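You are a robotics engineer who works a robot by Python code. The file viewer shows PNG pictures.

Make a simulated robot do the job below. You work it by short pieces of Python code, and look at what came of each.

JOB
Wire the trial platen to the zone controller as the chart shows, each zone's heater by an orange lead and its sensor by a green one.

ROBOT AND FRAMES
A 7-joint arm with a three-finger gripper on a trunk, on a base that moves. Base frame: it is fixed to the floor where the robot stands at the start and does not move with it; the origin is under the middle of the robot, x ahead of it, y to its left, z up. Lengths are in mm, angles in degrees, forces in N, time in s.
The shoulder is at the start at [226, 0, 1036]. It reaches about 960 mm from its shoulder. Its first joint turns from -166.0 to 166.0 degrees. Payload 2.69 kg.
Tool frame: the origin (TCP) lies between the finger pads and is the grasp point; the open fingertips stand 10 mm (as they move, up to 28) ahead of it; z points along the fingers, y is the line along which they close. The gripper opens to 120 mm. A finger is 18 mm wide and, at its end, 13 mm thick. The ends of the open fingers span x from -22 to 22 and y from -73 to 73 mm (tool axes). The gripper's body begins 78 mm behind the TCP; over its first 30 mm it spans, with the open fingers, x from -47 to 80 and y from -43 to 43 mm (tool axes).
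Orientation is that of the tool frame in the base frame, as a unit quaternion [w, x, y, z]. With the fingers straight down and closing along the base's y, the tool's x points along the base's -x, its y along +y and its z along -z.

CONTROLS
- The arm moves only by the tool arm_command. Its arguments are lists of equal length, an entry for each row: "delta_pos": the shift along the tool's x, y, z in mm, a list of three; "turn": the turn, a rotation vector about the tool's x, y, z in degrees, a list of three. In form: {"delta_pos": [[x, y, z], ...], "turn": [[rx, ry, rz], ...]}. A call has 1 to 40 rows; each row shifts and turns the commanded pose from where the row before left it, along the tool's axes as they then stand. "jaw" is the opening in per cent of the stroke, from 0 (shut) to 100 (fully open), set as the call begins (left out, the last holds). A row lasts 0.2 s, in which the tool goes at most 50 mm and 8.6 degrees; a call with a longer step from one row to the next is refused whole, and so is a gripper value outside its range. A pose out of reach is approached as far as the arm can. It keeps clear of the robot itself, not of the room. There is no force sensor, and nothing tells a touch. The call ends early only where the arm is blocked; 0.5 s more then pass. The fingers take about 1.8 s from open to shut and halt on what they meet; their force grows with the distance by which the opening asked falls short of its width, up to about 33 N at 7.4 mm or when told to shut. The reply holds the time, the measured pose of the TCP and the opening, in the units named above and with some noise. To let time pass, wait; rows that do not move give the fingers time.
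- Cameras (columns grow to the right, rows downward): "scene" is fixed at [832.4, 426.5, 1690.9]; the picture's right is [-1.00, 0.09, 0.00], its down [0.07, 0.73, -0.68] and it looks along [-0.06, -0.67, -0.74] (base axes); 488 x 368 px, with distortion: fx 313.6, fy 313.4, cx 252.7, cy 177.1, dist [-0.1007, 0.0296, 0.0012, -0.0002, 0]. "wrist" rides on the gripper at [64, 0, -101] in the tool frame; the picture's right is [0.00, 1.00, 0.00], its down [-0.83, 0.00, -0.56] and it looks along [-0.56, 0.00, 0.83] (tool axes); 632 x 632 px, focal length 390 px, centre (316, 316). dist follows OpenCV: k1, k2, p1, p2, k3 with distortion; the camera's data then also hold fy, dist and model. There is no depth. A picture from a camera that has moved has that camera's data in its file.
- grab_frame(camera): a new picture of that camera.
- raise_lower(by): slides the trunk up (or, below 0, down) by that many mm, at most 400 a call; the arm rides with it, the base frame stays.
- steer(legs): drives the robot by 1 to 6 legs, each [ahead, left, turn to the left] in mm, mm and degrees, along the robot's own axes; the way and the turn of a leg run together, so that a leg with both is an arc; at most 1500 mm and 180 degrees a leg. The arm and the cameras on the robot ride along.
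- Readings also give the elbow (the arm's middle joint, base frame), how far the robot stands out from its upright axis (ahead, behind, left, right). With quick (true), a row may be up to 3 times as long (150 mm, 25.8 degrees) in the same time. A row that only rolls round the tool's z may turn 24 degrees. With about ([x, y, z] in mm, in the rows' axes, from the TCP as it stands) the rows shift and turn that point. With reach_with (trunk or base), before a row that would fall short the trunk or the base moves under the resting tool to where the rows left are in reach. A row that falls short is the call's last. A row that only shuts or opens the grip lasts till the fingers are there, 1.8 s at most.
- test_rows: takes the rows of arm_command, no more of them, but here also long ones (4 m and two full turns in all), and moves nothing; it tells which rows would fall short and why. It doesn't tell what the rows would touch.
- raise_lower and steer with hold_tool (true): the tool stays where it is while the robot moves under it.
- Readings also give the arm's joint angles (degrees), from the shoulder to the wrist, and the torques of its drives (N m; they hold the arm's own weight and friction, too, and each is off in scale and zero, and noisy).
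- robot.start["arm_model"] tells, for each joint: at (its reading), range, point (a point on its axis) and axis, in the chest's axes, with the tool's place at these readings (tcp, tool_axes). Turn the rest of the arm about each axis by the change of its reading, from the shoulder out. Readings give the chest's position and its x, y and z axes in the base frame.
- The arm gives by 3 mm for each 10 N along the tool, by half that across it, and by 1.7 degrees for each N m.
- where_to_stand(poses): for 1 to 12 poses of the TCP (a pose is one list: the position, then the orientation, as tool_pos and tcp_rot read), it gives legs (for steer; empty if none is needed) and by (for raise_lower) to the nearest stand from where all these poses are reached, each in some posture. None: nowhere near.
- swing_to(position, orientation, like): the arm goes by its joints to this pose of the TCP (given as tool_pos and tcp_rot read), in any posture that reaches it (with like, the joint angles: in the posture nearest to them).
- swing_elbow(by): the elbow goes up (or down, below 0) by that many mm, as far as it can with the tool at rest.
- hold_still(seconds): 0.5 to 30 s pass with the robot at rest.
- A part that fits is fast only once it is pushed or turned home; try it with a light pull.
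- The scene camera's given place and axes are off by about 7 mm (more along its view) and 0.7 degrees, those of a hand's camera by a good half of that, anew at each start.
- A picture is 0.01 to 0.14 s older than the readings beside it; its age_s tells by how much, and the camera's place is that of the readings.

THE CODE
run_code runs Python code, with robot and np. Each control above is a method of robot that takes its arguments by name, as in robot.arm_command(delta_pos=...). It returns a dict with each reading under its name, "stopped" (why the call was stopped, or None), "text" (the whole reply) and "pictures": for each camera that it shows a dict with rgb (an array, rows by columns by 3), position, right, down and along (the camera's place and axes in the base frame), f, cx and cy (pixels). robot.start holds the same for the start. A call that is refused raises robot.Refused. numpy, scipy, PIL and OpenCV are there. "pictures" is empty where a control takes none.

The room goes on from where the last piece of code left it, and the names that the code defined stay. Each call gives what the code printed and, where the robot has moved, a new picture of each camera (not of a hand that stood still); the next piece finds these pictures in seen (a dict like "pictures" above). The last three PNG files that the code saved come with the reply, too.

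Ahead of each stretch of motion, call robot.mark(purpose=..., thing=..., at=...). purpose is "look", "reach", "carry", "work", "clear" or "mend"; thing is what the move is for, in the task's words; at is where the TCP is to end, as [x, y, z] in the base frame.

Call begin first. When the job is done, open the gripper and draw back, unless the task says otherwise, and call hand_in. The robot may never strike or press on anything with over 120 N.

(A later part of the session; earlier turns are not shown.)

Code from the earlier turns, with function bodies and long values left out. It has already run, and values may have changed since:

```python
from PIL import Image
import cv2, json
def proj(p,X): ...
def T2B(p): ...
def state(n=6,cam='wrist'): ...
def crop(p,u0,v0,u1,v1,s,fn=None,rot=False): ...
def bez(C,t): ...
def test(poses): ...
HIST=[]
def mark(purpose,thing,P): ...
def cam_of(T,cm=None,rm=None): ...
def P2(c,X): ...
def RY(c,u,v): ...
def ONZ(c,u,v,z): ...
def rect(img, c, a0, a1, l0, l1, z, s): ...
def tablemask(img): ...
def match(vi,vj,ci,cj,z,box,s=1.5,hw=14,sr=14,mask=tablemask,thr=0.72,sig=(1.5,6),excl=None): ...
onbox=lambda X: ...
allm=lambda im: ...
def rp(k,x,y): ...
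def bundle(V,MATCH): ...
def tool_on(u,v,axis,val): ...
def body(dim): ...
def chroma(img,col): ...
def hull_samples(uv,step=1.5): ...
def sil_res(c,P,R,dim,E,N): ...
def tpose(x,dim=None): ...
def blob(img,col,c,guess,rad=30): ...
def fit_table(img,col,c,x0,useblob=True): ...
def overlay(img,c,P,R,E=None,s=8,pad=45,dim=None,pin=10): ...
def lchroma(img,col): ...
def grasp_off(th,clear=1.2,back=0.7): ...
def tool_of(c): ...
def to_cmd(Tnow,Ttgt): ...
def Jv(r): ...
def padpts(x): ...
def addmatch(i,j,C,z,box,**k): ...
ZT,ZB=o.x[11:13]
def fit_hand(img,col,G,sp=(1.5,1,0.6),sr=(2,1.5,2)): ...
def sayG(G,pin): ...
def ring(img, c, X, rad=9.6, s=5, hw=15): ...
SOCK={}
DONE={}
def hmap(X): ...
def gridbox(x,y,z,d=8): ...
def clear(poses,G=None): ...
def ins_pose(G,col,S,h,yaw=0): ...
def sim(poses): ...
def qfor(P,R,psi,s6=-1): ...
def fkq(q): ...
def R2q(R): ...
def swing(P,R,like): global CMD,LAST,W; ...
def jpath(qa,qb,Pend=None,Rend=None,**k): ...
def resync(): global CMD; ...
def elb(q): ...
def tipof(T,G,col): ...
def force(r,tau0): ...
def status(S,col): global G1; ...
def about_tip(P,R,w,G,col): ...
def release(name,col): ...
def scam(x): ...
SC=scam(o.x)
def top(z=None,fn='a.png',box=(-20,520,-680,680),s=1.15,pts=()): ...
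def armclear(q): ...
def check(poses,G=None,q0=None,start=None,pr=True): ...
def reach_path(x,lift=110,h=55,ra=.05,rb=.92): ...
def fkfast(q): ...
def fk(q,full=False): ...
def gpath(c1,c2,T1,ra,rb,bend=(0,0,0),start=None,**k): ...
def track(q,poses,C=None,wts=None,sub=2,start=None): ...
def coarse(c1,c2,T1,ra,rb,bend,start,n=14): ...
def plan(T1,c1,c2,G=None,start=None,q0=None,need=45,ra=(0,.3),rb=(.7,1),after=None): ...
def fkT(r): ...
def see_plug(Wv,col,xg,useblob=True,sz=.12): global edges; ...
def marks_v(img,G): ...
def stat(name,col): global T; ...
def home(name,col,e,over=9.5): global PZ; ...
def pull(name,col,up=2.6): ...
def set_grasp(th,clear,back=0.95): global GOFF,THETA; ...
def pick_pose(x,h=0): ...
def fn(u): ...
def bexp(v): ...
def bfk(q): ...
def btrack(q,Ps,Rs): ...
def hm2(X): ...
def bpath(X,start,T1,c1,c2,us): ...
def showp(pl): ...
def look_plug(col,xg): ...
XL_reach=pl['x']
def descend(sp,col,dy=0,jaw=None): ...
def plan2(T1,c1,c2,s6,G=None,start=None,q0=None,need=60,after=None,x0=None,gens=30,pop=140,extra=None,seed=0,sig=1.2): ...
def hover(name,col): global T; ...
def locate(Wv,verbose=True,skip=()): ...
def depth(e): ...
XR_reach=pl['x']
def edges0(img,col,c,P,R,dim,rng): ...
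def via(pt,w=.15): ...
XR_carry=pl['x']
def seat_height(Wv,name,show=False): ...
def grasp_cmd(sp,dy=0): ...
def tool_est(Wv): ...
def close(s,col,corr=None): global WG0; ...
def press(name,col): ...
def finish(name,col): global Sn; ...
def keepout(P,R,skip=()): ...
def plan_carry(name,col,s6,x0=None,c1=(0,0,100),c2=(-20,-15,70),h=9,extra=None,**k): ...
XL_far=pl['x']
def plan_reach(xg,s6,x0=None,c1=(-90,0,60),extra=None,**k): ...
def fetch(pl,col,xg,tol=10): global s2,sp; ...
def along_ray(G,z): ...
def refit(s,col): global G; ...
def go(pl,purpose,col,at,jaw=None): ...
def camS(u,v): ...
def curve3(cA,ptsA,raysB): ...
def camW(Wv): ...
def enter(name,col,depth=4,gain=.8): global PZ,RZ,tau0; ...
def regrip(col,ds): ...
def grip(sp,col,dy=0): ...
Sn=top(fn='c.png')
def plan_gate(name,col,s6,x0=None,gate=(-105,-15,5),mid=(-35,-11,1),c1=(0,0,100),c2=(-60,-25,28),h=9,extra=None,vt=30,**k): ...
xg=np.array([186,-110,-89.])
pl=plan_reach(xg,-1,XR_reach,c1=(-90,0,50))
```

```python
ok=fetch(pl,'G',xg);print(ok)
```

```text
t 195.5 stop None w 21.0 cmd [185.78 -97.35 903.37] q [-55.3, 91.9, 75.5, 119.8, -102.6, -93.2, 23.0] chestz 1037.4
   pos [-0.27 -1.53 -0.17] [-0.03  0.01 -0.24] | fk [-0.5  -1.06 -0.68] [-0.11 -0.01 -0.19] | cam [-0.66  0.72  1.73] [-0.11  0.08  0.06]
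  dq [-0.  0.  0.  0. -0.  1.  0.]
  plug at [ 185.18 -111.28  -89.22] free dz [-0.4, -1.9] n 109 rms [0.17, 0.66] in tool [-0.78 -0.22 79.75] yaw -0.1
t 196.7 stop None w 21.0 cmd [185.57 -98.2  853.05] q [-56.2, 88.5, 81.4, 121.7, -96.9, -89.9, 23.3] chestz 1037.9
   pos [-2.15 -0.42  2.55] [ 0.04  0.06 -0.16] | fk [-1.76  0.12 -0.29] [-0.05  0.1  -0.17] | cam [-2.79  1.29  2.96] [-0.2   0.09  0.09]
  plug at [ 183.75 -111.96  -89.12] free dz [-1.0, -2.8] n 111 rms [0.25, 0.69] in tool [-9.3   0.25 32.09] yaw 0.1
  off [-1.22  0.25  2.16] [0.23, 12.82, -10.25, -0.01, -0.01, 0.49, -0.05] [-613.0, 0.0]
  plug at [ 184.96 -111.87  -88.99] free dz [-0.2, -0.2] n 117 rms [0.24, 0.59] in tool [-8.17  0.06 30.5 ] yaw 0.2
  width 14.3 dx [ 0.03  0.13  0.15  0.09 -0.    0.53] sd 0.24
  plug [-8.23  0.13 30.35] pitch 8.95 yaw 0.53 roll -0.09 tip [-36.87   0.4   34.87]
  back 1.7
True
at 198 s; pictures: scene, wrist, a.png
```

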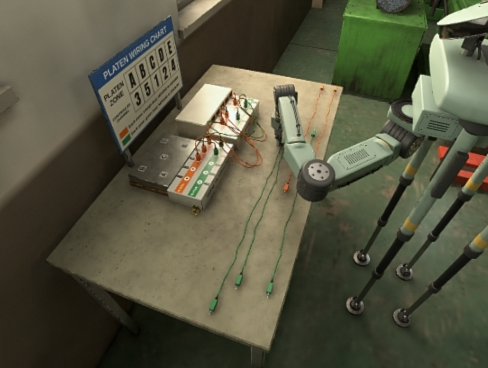

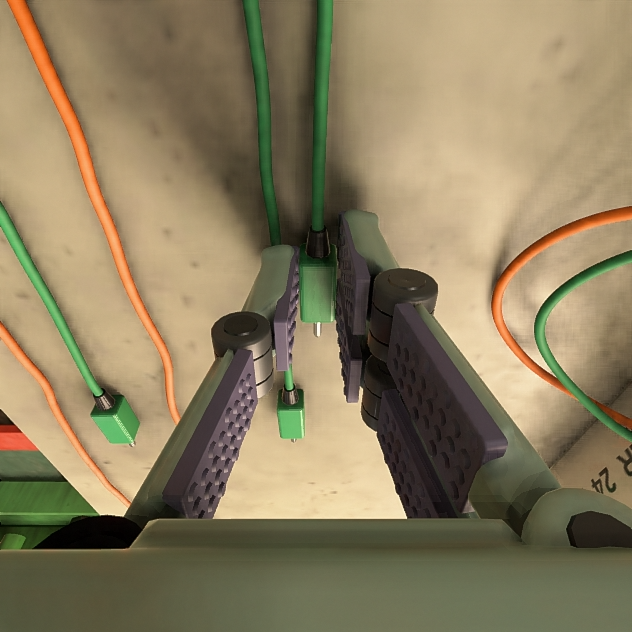

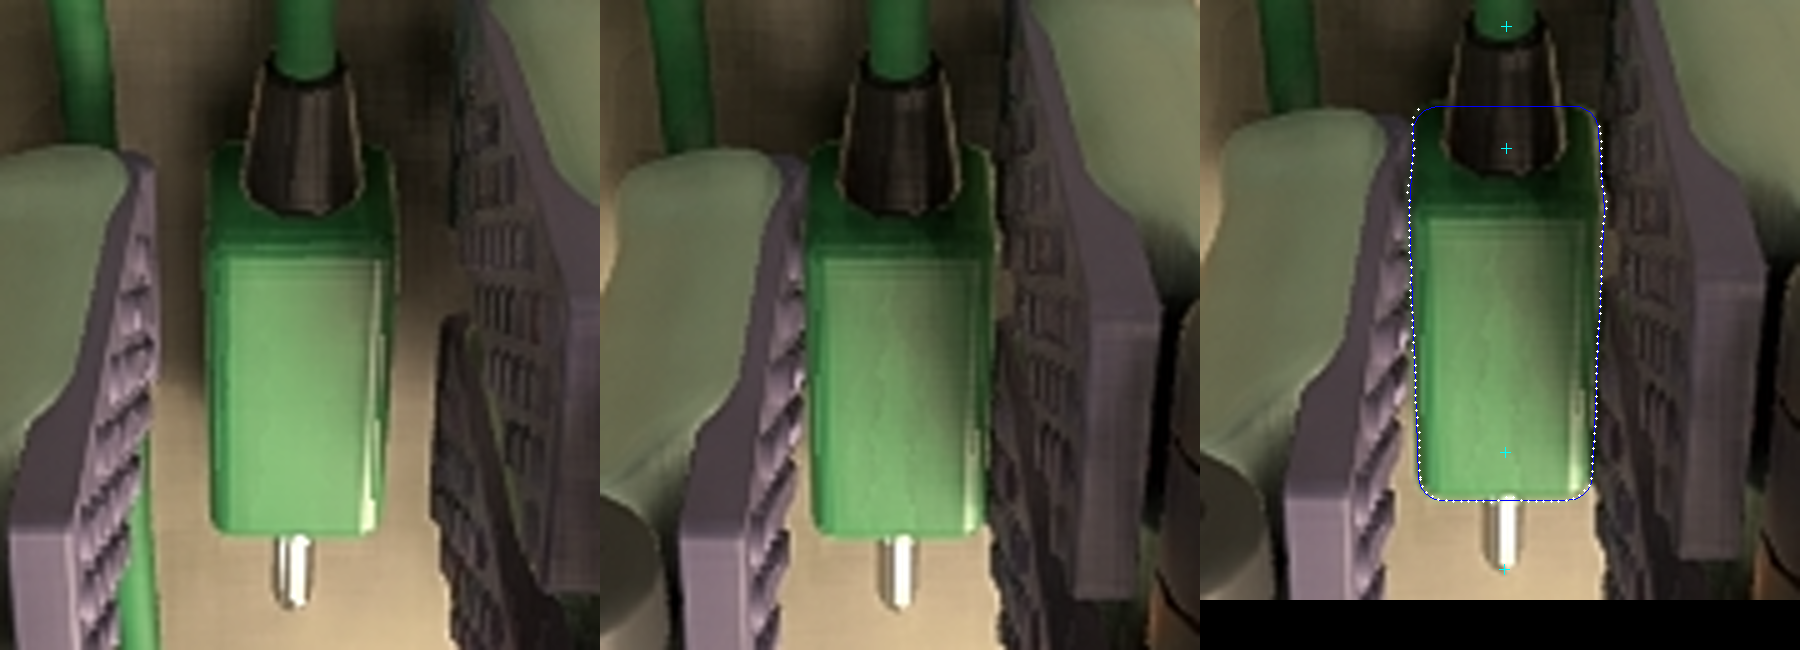

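```python
def scene_ctl(fn='b.png',box=(185,85,285,175),s=12,names=None):
    global Sn
    Sn=dict(SC);Sn['rgb']=state(6,'scene')['rgb'];im=crop(Sn,*box,s).copy()
    for n in names or [n for n in SOCK if n not in DONE]:
        u,v=np.ravel(proj(SC,T2B(SOCK[n])))[:2];cv2.circle(im,(int((u-box[0]+.5)*s),int((v-box[1]+.5)*s)),10,(0,0,255),1)
    Image.fromarray(im).save(fn)
scene_ctl()
Wl=[h[2] for h in HIST if h[2] is not None and abs(h[1][0][0]-358.6)<1 and abs(h[1][0][1]+78.3)<1][-1]
cA=camW(Wl)
for uv in [(272,500),(265,440),(258,400),(258,250),(234,440),(234,500),(222,300),(180,400),(180,330),(200,200)]:
    o,d=RY(cA,*uv);print(uv,[((o+d*(ZB+z-o[2])/d[2])[:2]).round().tolist() for z in (-20,2,20,40,60)])
crop(Wl,130,130,400,520,3,'a.png');
```

```text
(272, 500) [[325.0, -60.0], [318.0, -62.0], [312.0, -64.0], [305.0, -66.0], [299.0, -68.0]]
(265, 440) [[351.0, -55.0], [341.0, -58.0], [332.0, -60.0], [322.0, -63.0], [312.0, -65.0]]
(258, 400) [[372.0, -50.0], [359.0, -53.0], [348.0, -56.0], [335.0, -59.0], [323.0, -63.0]]
(258, 250) [[494.0, -38.0], [465.0, -43.0], [441.0, -47.0], [414.0, -52.0], [387.0, -56.0]]
(234, 440) [[351.0, -41.0], [341.0, -46.0], [332.0, -50.0], [322.0, -54.0], [312.0, -58.0]]
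(234, 500) [[325.0, -45.0], [318.0, -49.0], [312.0, -52.0], [305.0, -56.0], [299.0, -60.0]]
(222, 300) [[443.0, -21.0], [420.0, -28.0], [402.0, -34.0], [381.0, -41.0], [360.0, -47.0]]
(180, 400) [[372.0, -12.0], [359.0, -20.0], [348.0, -27.0], [335.0, -35.0], [323.0, -43.0]]
(180, 330) [[418.0, -1.0], [399.0, -11.0], [383.0, -19.0], [365.0, -28.0], [347.0, -37.0]]
(200, 200) [[562.0, 17.0], [524.0, 5.0], [492.0, -5.0], [457.0, -17.0], [422.0, -28.0]]
at 198 s; pictures: b.png, a.png
```

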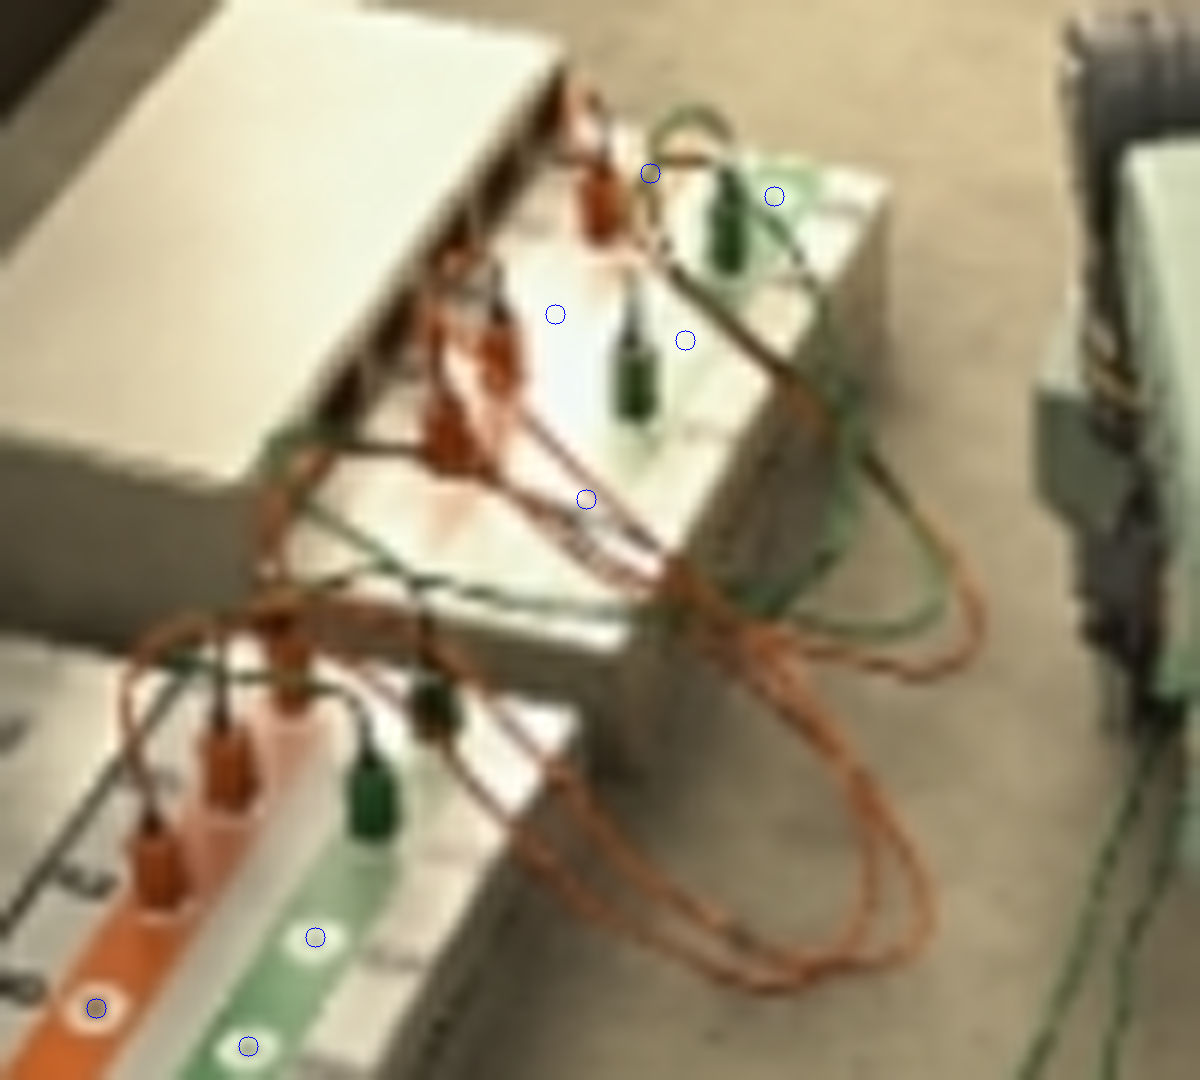

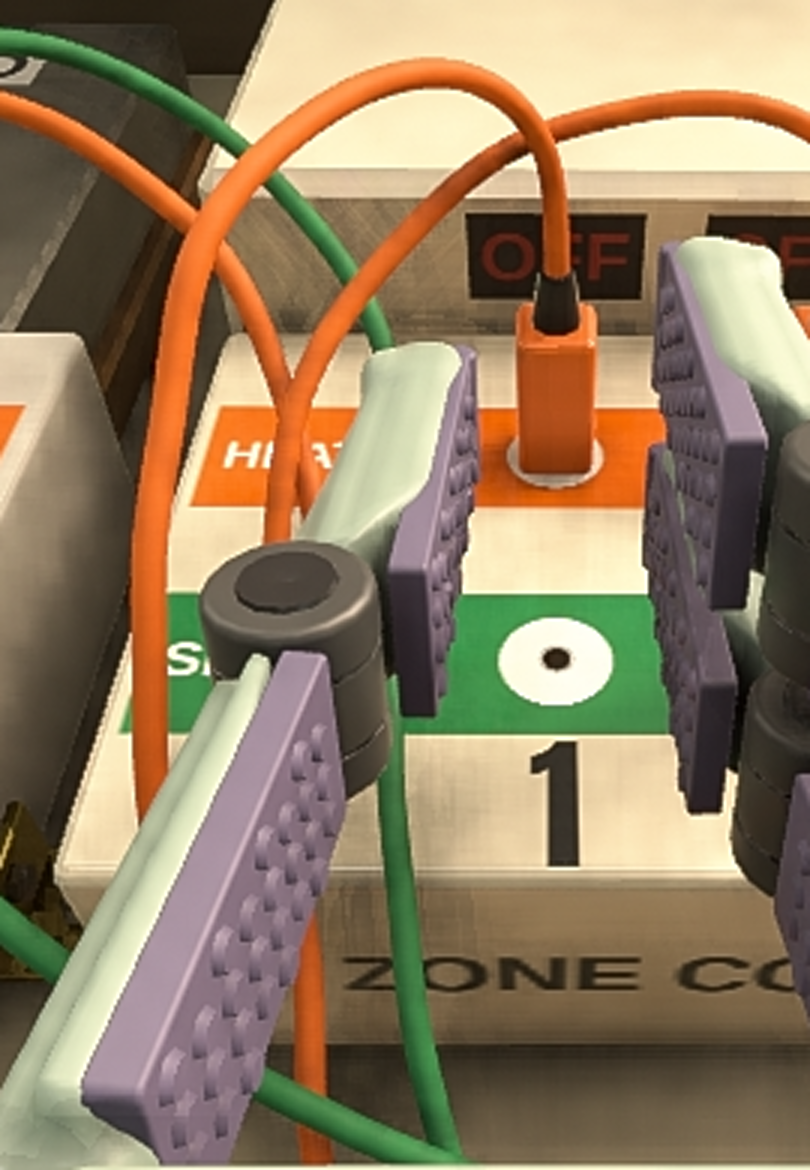

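```python
pl=plan_carry('g1','G',-1,x0=XR_carry,c2=(-70,-8,40),need=40);showp(pl);print(pl['ok'])
```

```text
cost 18.3 [-0.9 -1.   1.8  0.3 -0.1 -1.2  1.   0.4 -0.4 -0.4 -0.4  0.5  0.4]
rows 18 hand [6, 25, 37, 45, 53, 59, 66, 72, 76, 79, 73, 53, 33, 26, 21, 20, 13, 9] arm 66 margin 12 minq6 73 maxstep 11 end [-51. 110. 113. 131.  -2. -73.  62.] elbz 1147
robust [(1, 12, 66), (1, 12, 66), (1, 8, 66)] nv [-0.09  0.61  0.35 -0.   -0.34  0.61  0.07]
keepout 26
[[ -56   89   80  121  -98  -90   23  187 -100  861  -88  -81]
 [ -54   92   79  121  -97  -92   25  195  -98  881  -66  -83]
 [ -53   95   78  121  -95  -93   29  206  -97  895  -17  -83]
 [ -51   97   78  121  -91  -94   32  218  -95  906    8  -79]
 [ -50  100   79  122  -88  -94   36  230  -94  914   17  -73]
 [ -50  102   80  123  -83  -94   40  243  -92  922   20  -68]
 [ -49  104   81  123  -79  -93   44  256  -90  929   21  -62]
 [ -49  105   82  124  -74  -92   48  271  -88  936   20  -56]
 [ -49  107   84  125  -68  -90   52  285  -86  942   19  -51]
 [ -49  108   86  127  -62  -88   55  298  -85  945   18  -45]
 [ -50  109   89  129  -55  -86   57  307  -84  948   16  -39]
 [ -50  110   92  131  -47  -84   58  315  -83  948   14  -33]
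 [ -51  111   96  133  -39  -82   59  321  -82  948   11  -28]
 [ -51  112  100  134  -30  -80   60  327  -82  948    9  -22]
 [ -52  112  104  135  -20  -78   61  332  -82  946    6  -17]
 [ -52  112  109  135  -10  -76   61  340  -81  942    2  -12]
 [ -51  111  112  133   -3  -74   62  353  -80  935    0   -9]
 [ -51  110  113  131   -2  -73   62  361  -79  930    0   -9]]
True
at 198 s; pictures: none, as the robot has not moved
```

```python
if go(pl,'carry','G',pl['T'][0]): e=hover('g1','G')
```

```text
t 202.1 stop None w 14.3 cmd [360.61 -78.8  929.83] q [-53.5, 104.5, 109.1, 131.2, -1.4, -73.2, 68.1] chestz 1034.7
   pos [-0.42 -0.91  0.97] [-0.16  0.09  0.05] | fk [-0.52  0.29  2.86] [-0.2   0.1  -0.11] | cam [-1.65 -0.11  3.68] [-0.38  0.1  -0.13]
  dq [-3. -5. -4.  0.  1.  0.  6.]
  locate [ 0.65  0.08 -0.38  0.04  0.01 -0.  ] [('o3', 86), ('g1', 87)] maxres 0.08
  tip-socket [-0.84 -0.46  9.83] axis [-0. -0. -1.] slip px [-5.84 -0.04]
at 202 s; pictures: scene, wrist, a.png
```

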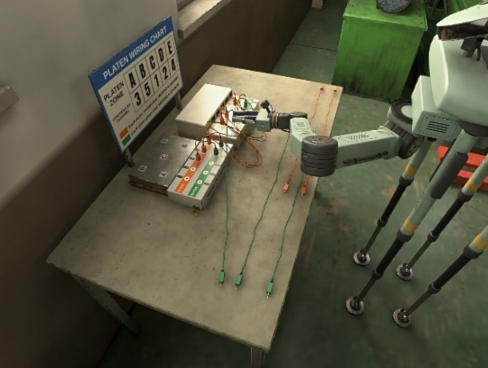

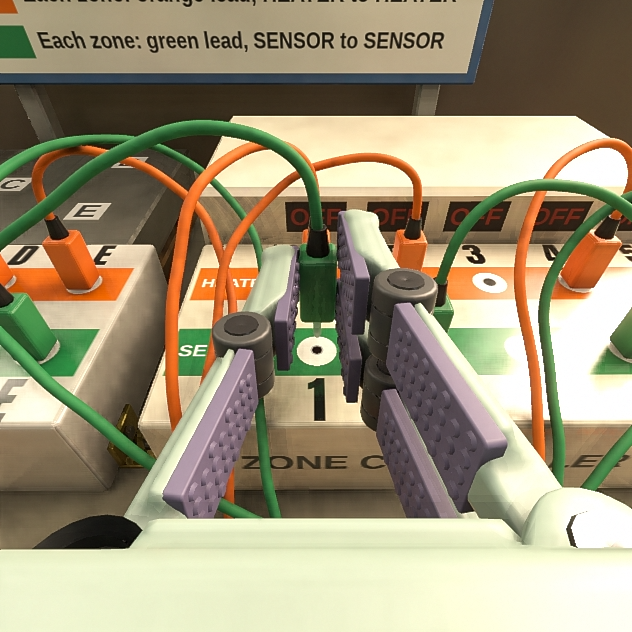

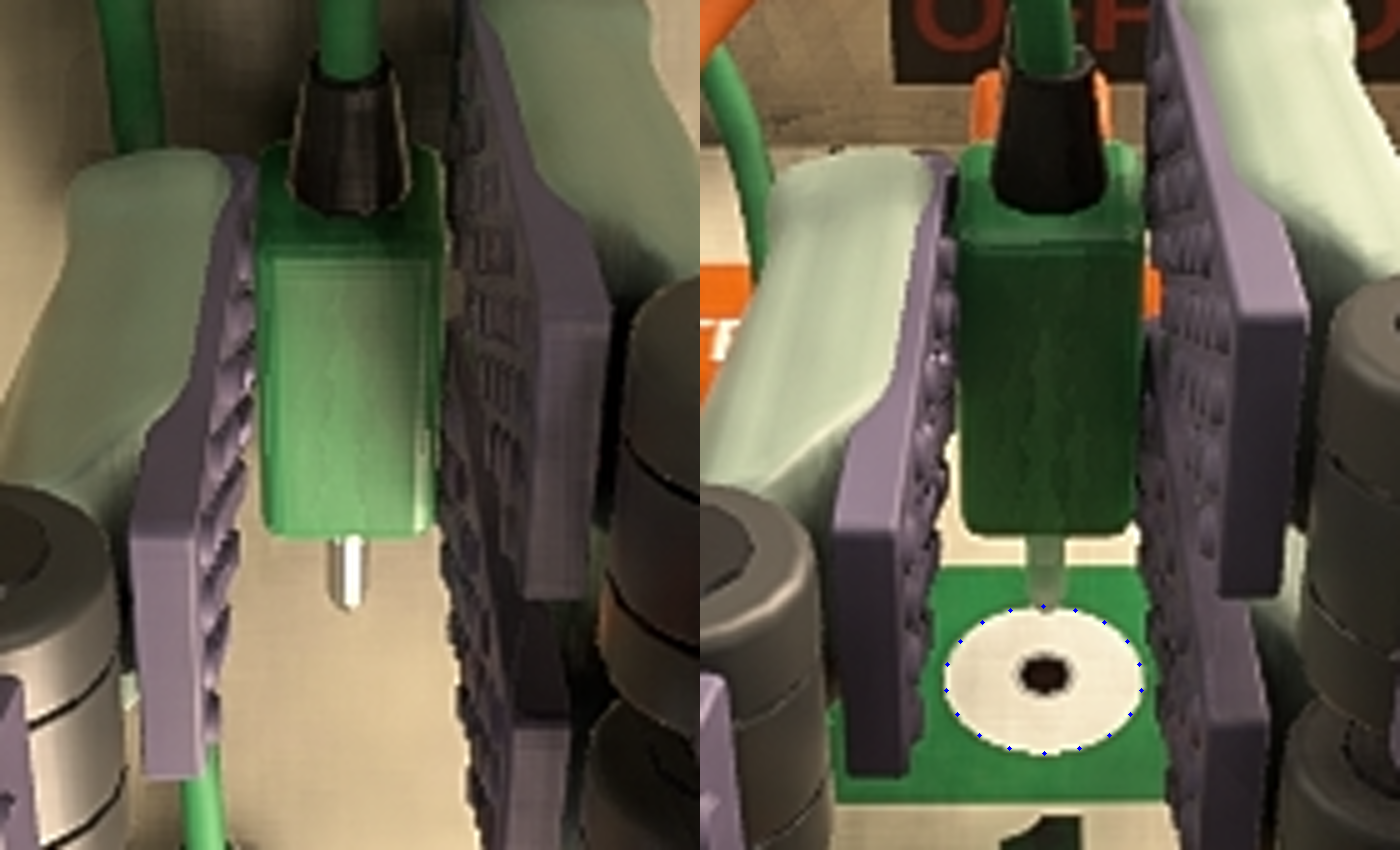

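```python
finish('g1','G')
```

```text
tip-socket [ 0.77 -0.41 -3.11] rings 2 F [ 3.05 -2.22  1.58] slip px [-5.85 -0.1 ] axis [ 0. -0. -1.]
  tip-socket [  0.35   0.08 -14.48] rings 2 F [ 3.15 -1.34 15.48] slip px [-5.84  5.95] axis [ 0. -0. -1.]
  depth -14.18
  tip-socket [  0.38  -0.14 -14.46] rings 2 F [ 6.34 -3.3  -8.44] slip px [-5.84  6.44] axis [-0.01  0.   -1.  ]
HOLDS depth -14.14
t 207.6 stop None w 21.3 cmd [306.21 -78.54 936.94] q [-57.0, 105.7, 108.8, 141.2, -0.8, -79.7, 68.0] chestz 1036.5
   pos [-2.76  1.55  1.26] [ 0.13  0.15 -0.15] | fk [-2.51  1.97  1.02] [ 0.11  0.14 -0.12] | cam [-3.8   2.09  2.07] [-0.16  0.15 -0.06]
gap [ 0.34 -0.42]
at 208 s; pictures: scene, wrist, a.png, c.png, b.png
```

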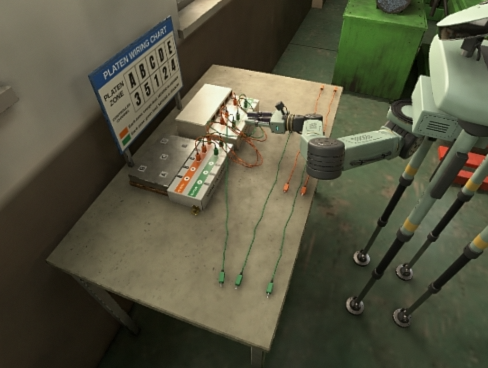

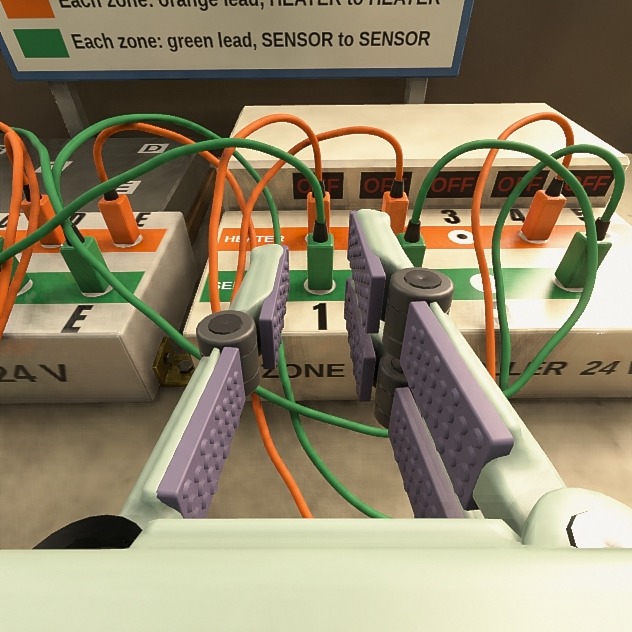

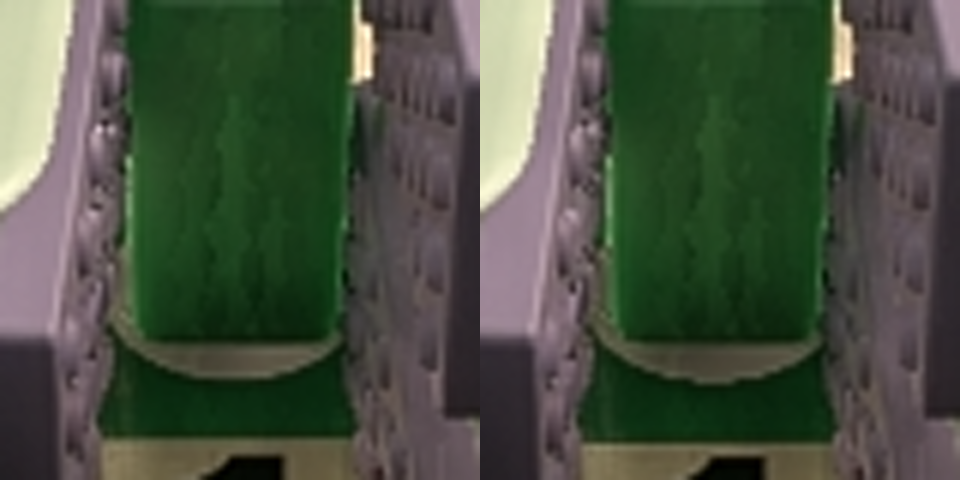

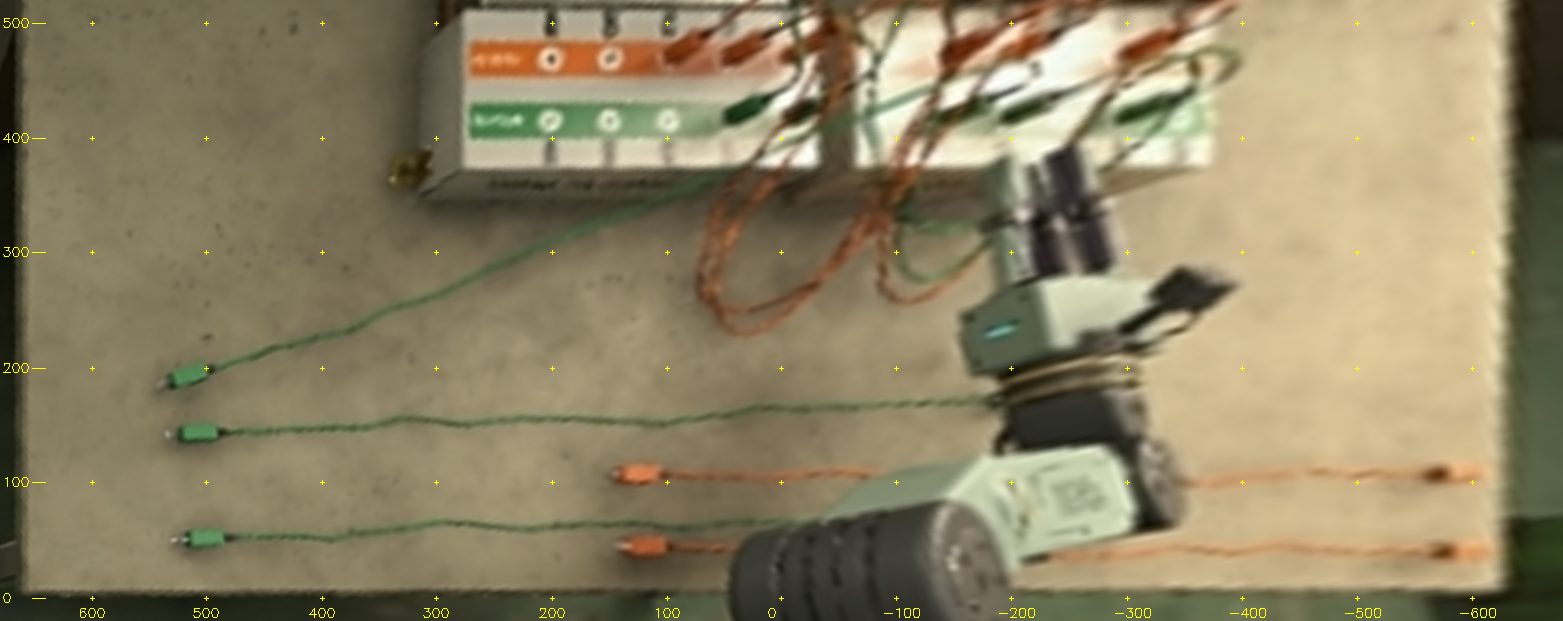

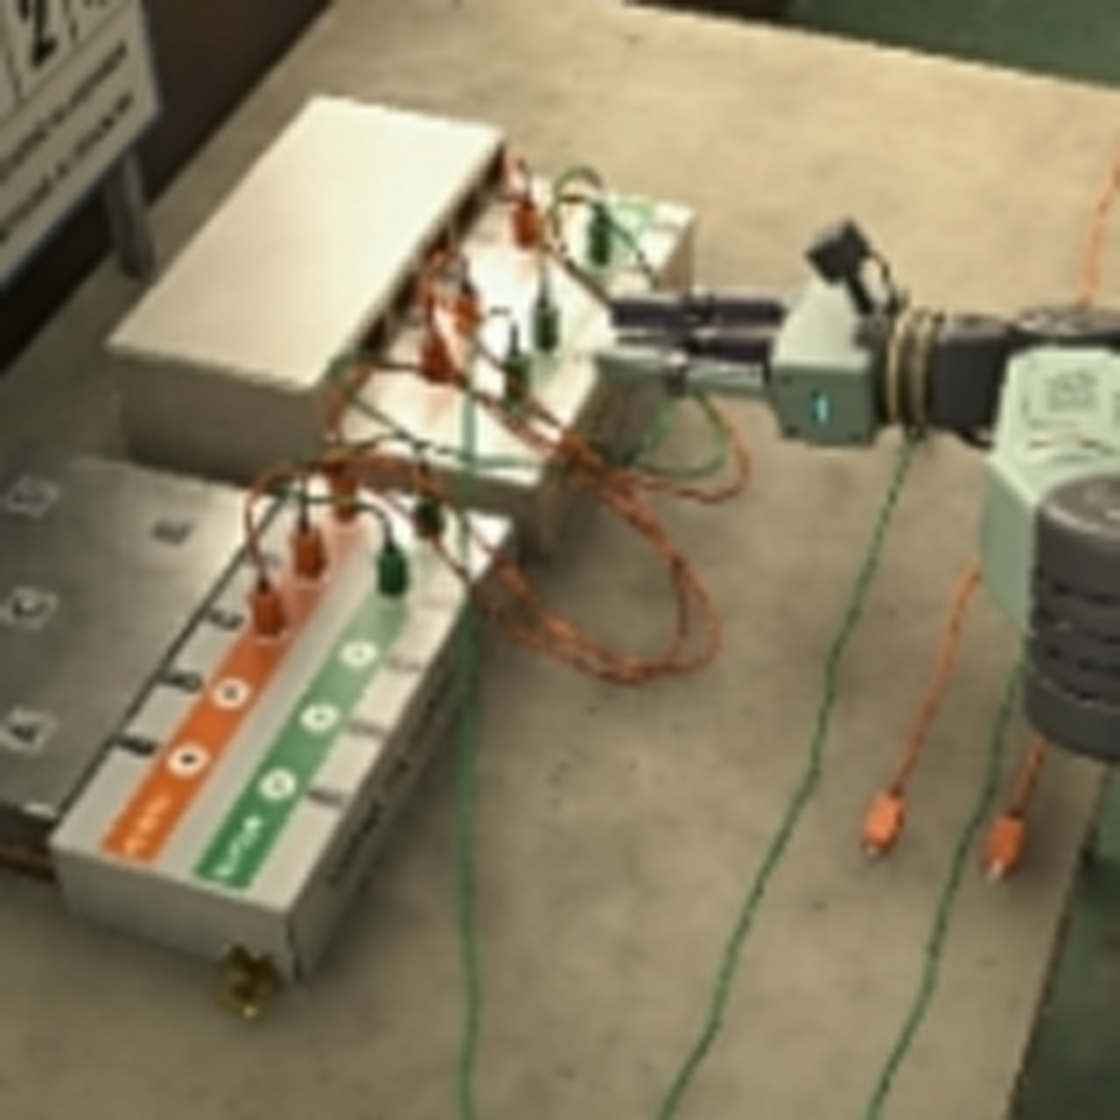

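```python
set_grasp(12,2.3,1.5);xg=np.array([193,517,107.])
pl=plan_reach(xg,1,XL_reach,extra=lambda P,R,q:.3*np.clip(q[:,:,1].max(1)-110,0,None));showp(pl);print(pl['ok'])
```

```text
grasp 12 [-7.87  0.   29.84]
cost 29.4 [-2.1 -0.9  4.3  0.6  0.1 -0.6  1.5  0.5 -1.2 -0.7 -0.6 -0.5 -0. ]
rows 20 hand [89, 97, 99, 99, 102, 74, 71, 73, 74, 89, 106, 103, 100, 98, 95, 93, 88, 76, 61, 52] arm 79 margin 3 minq6 6 maxstep 14 end [-74. 114. 118.  59.  67.  80.  95.] elbz 1169
robust [(1, 2, 78), (1, 3, 78), (1, 3, 78)] nv [ 0.22  0.63  0.29 -0.   -0.11  0.01 -0.68]
[[-57 106 108 142  -1 -80  68 299 -76 942   0  -9]
 [-64 109 108 144   2 -73  68 295 -53 954  -2  -8]
 [-73 112 109 143  11 -60  68 300 -20 962  -7  -6]
 [-81 114 110 139  21 -46  67 307  16 966 -12  -6]
 [-87 113 109 134  32 -32  65 313  56 969 -16  -7]
 [-92 111 106 128  40 -19  63 317  96 971 -18 -10]
 [-96 108 102 122  46  -6  62 319 137 972 -20 -14]
 [-98 105  97 116  49   8  64 319 177 972 -20 -20]
 [-98 105  95 110  49  20  67 316 218 970 -21 -26]
 [-97 106  94 103  48  31  69 311 257 968 -21 -34]
 [-95 109  94  96  47  41  72 304 292 966 -20 -42]
 [-92 111  96  89  47  50  74 295 324 963 -20 -50]
 [-89 113  98  82  48  58  77 286 354 959 -20 -57]
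 [-85 114 101  75  49  65  80 274 382 955 -18 -65]
 [-82 115 105  69  52  72  84 262 409 950 -14 -72]
 [-78 115 108  64  55  77  87 248 434 944  -2 -79]
 [-76 115 112  60  59  80  91 233 459 937  40 -84]
 [-74 115 116  58  64  81  94 214 484 926  96 -81]
 [-74 115 118  59  66  80  95 199 501 911 107 -78]
 [-74 114 118  59  67  80  95 197 504 903 107 -78]]
True
at 208 s; pictures: none, as the robot has not moved
```

```python
pl2=plan_reach(xg,1,pl['x'],c1=(-45,15,55),extra=lambda P,R,q:.3*np.clip(q[:,:,1].max(1)-110,0,None)+.2*np.clip(P[:,3:20,0].max(1)-322,0,None));showp(pl2);print(pl2['ok'])
```

```text
cost 26.6 [-1.4 -0.9  2.2  1.1 -1.3 -1.2  1.6  0.5 -1.1 -0.8 -0.6 -0.1  0. ]
rows 19 hand [89, 90, 87, 84, 84, 86, 86, 82, 79, 77, 76, 76, 76, 77, 79, 79, 73, 61, 52] arm 77 margin 4 minq6 2 maxstep 14 end [-74. 115. 120.  59.  65.  79.  95.] elbz 1173
robust [(1, 1, 77), (1, 4, 77), (1, 4, 77)] nv [ 0.22  0.63  0.29 -0.   -0.11  0.01 -0.68]
[[ -58  106  108  142   -1  -79   68  302  -73  943    0   -9]
 [ -65  109  110  143    5  -70   69  298  -49  948   -4   -8]
 [ -74  113  112  142   14  -57   68  298  -15  949   -9   -7]
 [ -82  114  112  139   24  -43   67  298   23  948  -13   -8]
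 [ -89  114  111  134   34  -30   65  298   64  947  -17  -11]
 [ -94  113  108  129   42  -16   63  297  105  944  -19  -15]
 [ -98  110  104  124   47   -2   62  295  145  942  -20  -20]
 [-100  108  100  118   48   11   64  291  186  940  -21  -26]
 [-100  108   98  111   47   24   67  286  227  939  -21  -34]
 [ -98  110   97  104   46   34   69  280  265  937  -22  -42]
 [ -96  112   98   96   46   44   72  274  300  936  -22  -50]
 [ -92  114  100   89   46   54   75  266  334  934  -23  -57]
 [ -88  115  103   81   47   62   78  257  366  933  -23  -65]
 [ -84  116  106   73   49   70   82  248  396  932  -21  -73]
 [ -80  116  110   67   53   76   86  237  426  930  -13  -80]
 [ -76  116  114   62   57   79   90  225  454  928   32  -85]
 [ -74  116  117   59   62   81   94  211  482  922   97  -82]
 [ -74  116  119   59   65   80   96  199  501  911  107  -78]
 [ -74  115  120   59   65   79   95  197  504  903  107  -78]]
True
at 208 s; pictures: none, as the robot has not moved
```

```python
ok=fetch(pl2,'G',xg);print(ok)
```

```text
t 211.9 stop None w 21.3 cmd [197.06 503.7  902.63] q [-76.3, 111.3, 111.0, 59.3, 73.2, 83.0, 94.0] chestz 1036.2
   pos [-2.    2.68  4.27] [ 0.16 -0.06  0.07] | fk [-1.76  1.6   3.53] [ 0.24 -0.1   0.04] | cam [-2.6   1.38  3.26] [ 0.32 -0.17  0.3 ]
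  dq [-2. -4. -9.  0.  8.  4. -1.]
  plug at [193.38 517.75 106.87] free dz [0.2, -2.7] n 111 rms [0.17, 0.6] in tool [ 5.16 -1.88 81.23] yaw -0.2
t 213.0 stop None w 21.3 cmd [199.52 502.75 849.74] q [-75.9, 107.3, 112.8, 60.5, 75.2, 79.6, 92.1] chestz 1036.2
   pos [-2.8  -1.43  2.16] [-0.19  0.22  0.29] | fk [-1.15 -0.52  2.85] [-0.23  0.12  0.31] | cam [-0.99  0.13  4.05] [-0.09  0.18  0.55]
  plug at [193.   517.09 106.81] free dz [0.6, 0.6] n 127 rms [0.16, 0.56] in tool [-9.97  0.06 29.46] yaw -0.3
  off [-2.1   0.06 -0.38] [0.69, 21.24, -7.45, -3.57, 0.43, 0.1, -0.02] [-613.0, 0.0]
  plug at [192.77 517.68 106.56] free dz [0.2, -1.6] n 129 rms [0.14, 0.37] in tool [-7.8   1.3  29.96] yaw -0.6
  width 14.1 dx [-0.43 -0.09  0.26  0.   -0.   -0.07] sd 0.24
  plug [-7.43 -0.09 29.62] pitch 11.68 yaw -0.07 roll -0.00 tip [-35.83  -0.12  35.49]
  back 1.0
True
at 214 s; pictures: scene, wrist, a.png
```

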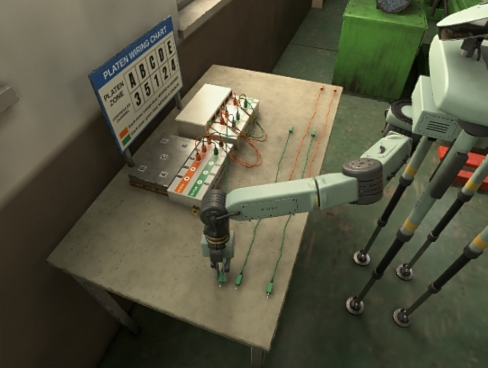

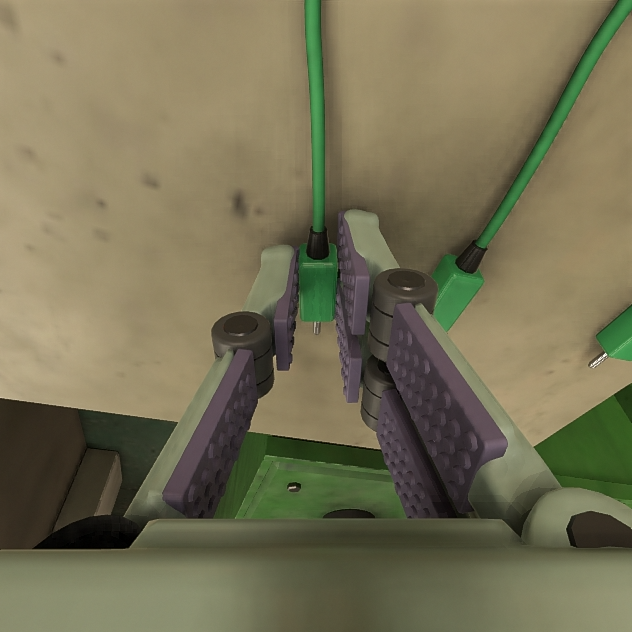

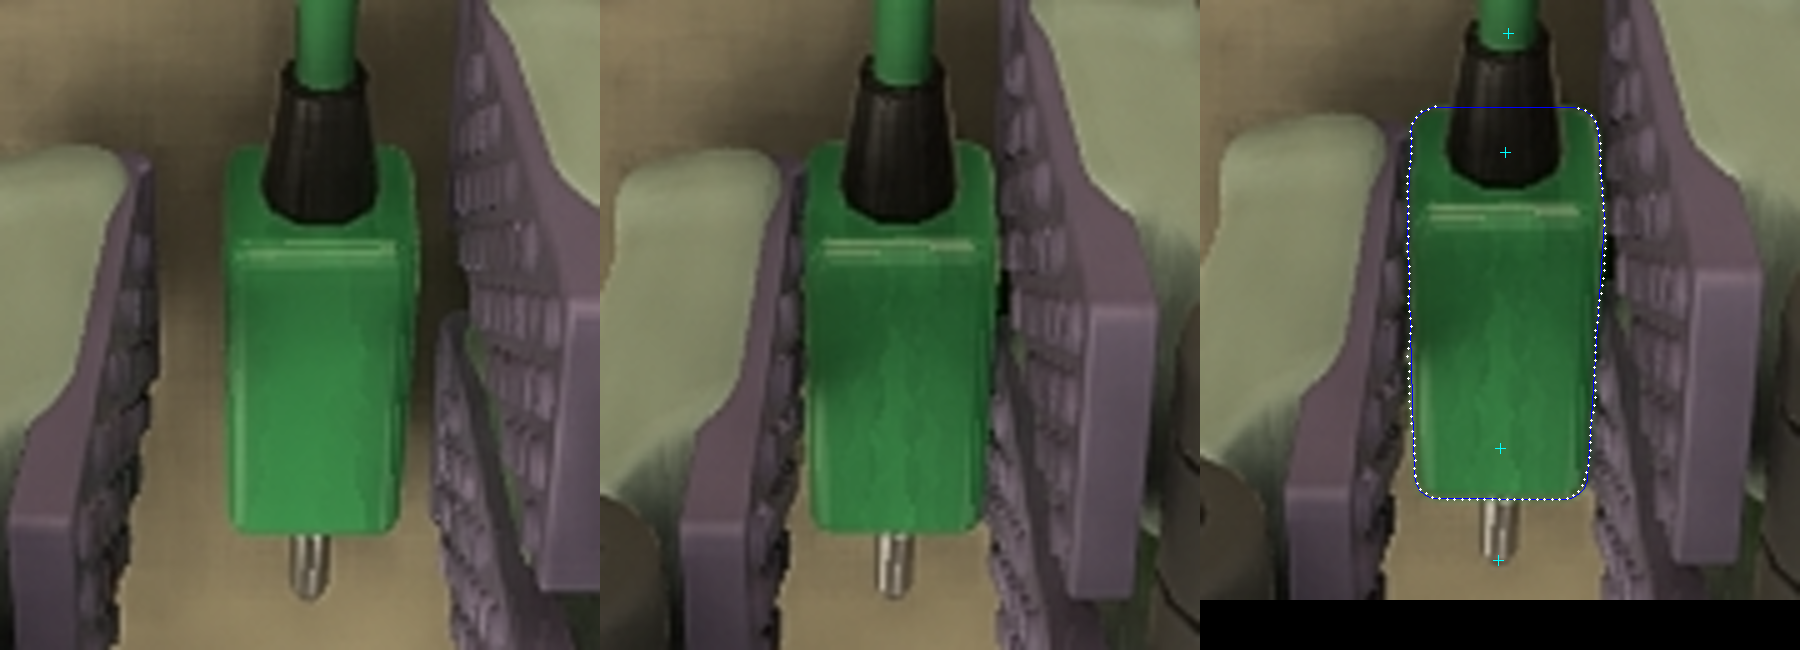

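```python
pl=plan_carry('gC','G',-1,x0=XL_far,c2=(-60,25,55));showp(pl);print(pl['ok'])
```

```text
cost 24.2 [-0.8 -0.6  1.1 -0.1  0.7 -1.4  1.1 -1.1 -1.1 -0.9  1.  -1.4 -1.1]
rows 21 hand [7, 24, 36, 45, 54, 62, 71, 79, 88, 97, 106, 109, 104, 72, 55, 51, 45, 38, 29, 15, 9] arm 78 margin 16 minq6 4 maxstep 14 end [-84. 107. 109. 124.  11. -37.  64.] elbz 1128
robust [(1, 7, 71), (1, 12, 77), (1, 13, 77)] nv [ 0.14  0.31  0.63  0.   -0.61 -0.33  0.09]
keepout 27
[[ -76  108  112   60   75   80   93  200  504  860  107  -79]
 [ -78  108  109   60   71   80   95  204  497  879   85  -83]
 [ -81  107  105   60   67   80   98  210  487  894   16  -83]
 [ -83  106  100   60   63   79  101  216  476  906  -16  -77]
 [ -85  104   97   61   58   79  103  223  465  916  -26  -70]
 [ -87  102   93   61   54   78  105  229  452  925  -31  -62]
 [ -89   99   90   63   51   77  107  236  438  933  -34  -54]
 [ -91   96   86   65   47   75  108  244  422  941  -35  -46]
 [ -93   92   83   68   44   72  109  253  403  949  -36  -38]
 [ -94   88   81   72   41   68  110  262  381  957  -37  -30]
 [ -96   83   79   78   39   63  110  274  353  964  -36  -22]
 [ -98   79   79   86   38   54  107  287  317  970  -34  -14]
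 [-100   76   81   95   39   43  101  300  281  973  -31   -9]
 [-101   76   85  102   40   30   93  309  254  972  -26   -7]
 [-102   80   90  109   41   18   84  316  232  970  -21   -6]
 [-101   87   95  114   39    4   75  322  214  967  -17   -6]
 [ -99   96  101  119   33   -9   69  328  197  963  -12   -7]
 [ -95  103  105  123   25  -21   66  334  182  958   -7   -8]
 [ -90  107  107  125   15  -31   64  342  165  950   -2  -10]
 [ -85  107  109  125   10  -36   64  355  149  936    0  -12]
 [ -84  107  109  124   11  -37   64  361  145  930    0  -12]]
True
at 214 s; pictures: none, as the robot has not moved
```

```python
if go(pl,'carry','G',pl['T'][0]): e=hover('gC','G')
```

```text
t 219.0 stop None w 14.1 cmd [361.34 145.14 930.25] q [-84.2, 106.0, 108.7, 124.0, 9.6, -36.7, 65.0] chestz 1037.0
   pos [-0.84 -0.31  2.05] [-0.04  0.26 -0.12] | fk [-0.79  0.73  1.14] [-0.11  0.13  0.05] | cam [-3.28  0.99  2.92] [-0.18  0.14  0.06]
  dq [-1. -1. -1.  0. -1.  0.  1.]
  locate [ 0.61 -0.27 -0.07 -0.01 -0.01 -0.  ] [('oA', 90), ('oB', 85), ('gA', 88), ('gB', 50), ('gC', 84)] maxres 0.13
  tip-socket [-1.62 -0.04 10.17] axis [-0. -0. -1.] slip px [-0.75 -1.14]
at 219 s; pictures: scene, wrist, a.png
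```

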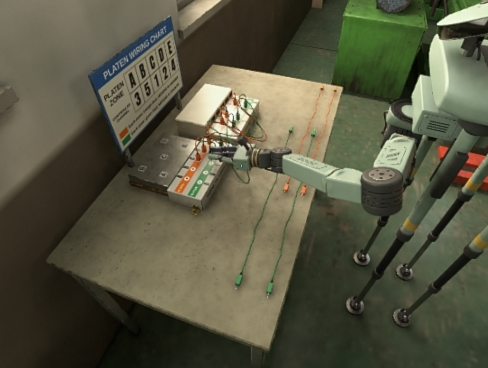

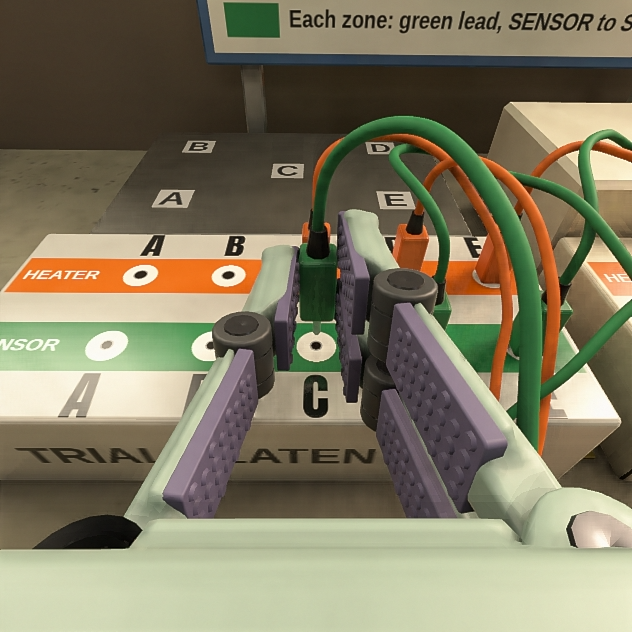

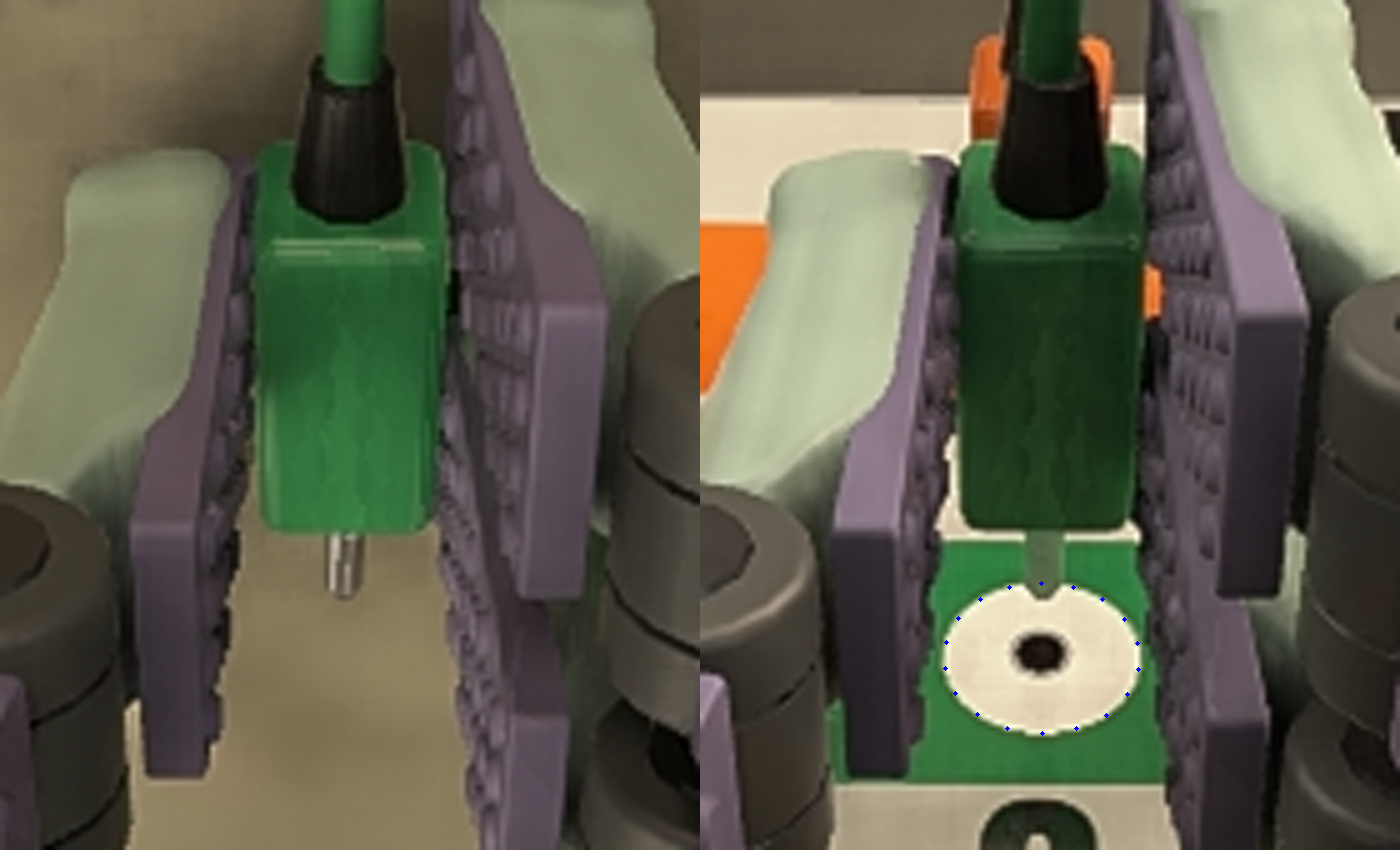

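```python
finish('gC','G')
```

```text
tip-socket [ 0.21  0.1  -3.25] rings 5 F [ 1.82 -1.1   1.77] slip px [-0.75 -1.17] axis [ 0. -0. -1.]
  tip-socket [  0.18   0.15 -14.13] rings 4 F [-0.27 -1.23 15.85] slip px [-0.75 -1.04] axis [-0.  0. -1.]
  depth -13.97
  tip-socket [  0.07   0.11 -14.05] rings 4 F [-0.38 -0.59 -8.84] slip px [-0.78 -0.99] axis [-0.01 -0.   -1.  ]
HOLDS depth -13.99
t 224.9 stop None w 20.9 cmd [307.53 145.1  937.01] q [-92.5, 107.4, 107.6, 133.0, 11.5, -37.8, 65.1] chestz 1037.4
   pos [-1.52  0.4   1.79] [ 0.06  0.22 -0.13] | fk [-1.32  0.29  0.62] [0.1  0.23 0.02] | cam [-1.64  0.05  3.99] [-0.16  0.24  0.07]
gap [1.56 0.12]
at 225 s; pictures: scene, wrist, a.png, c.png, b.png
```

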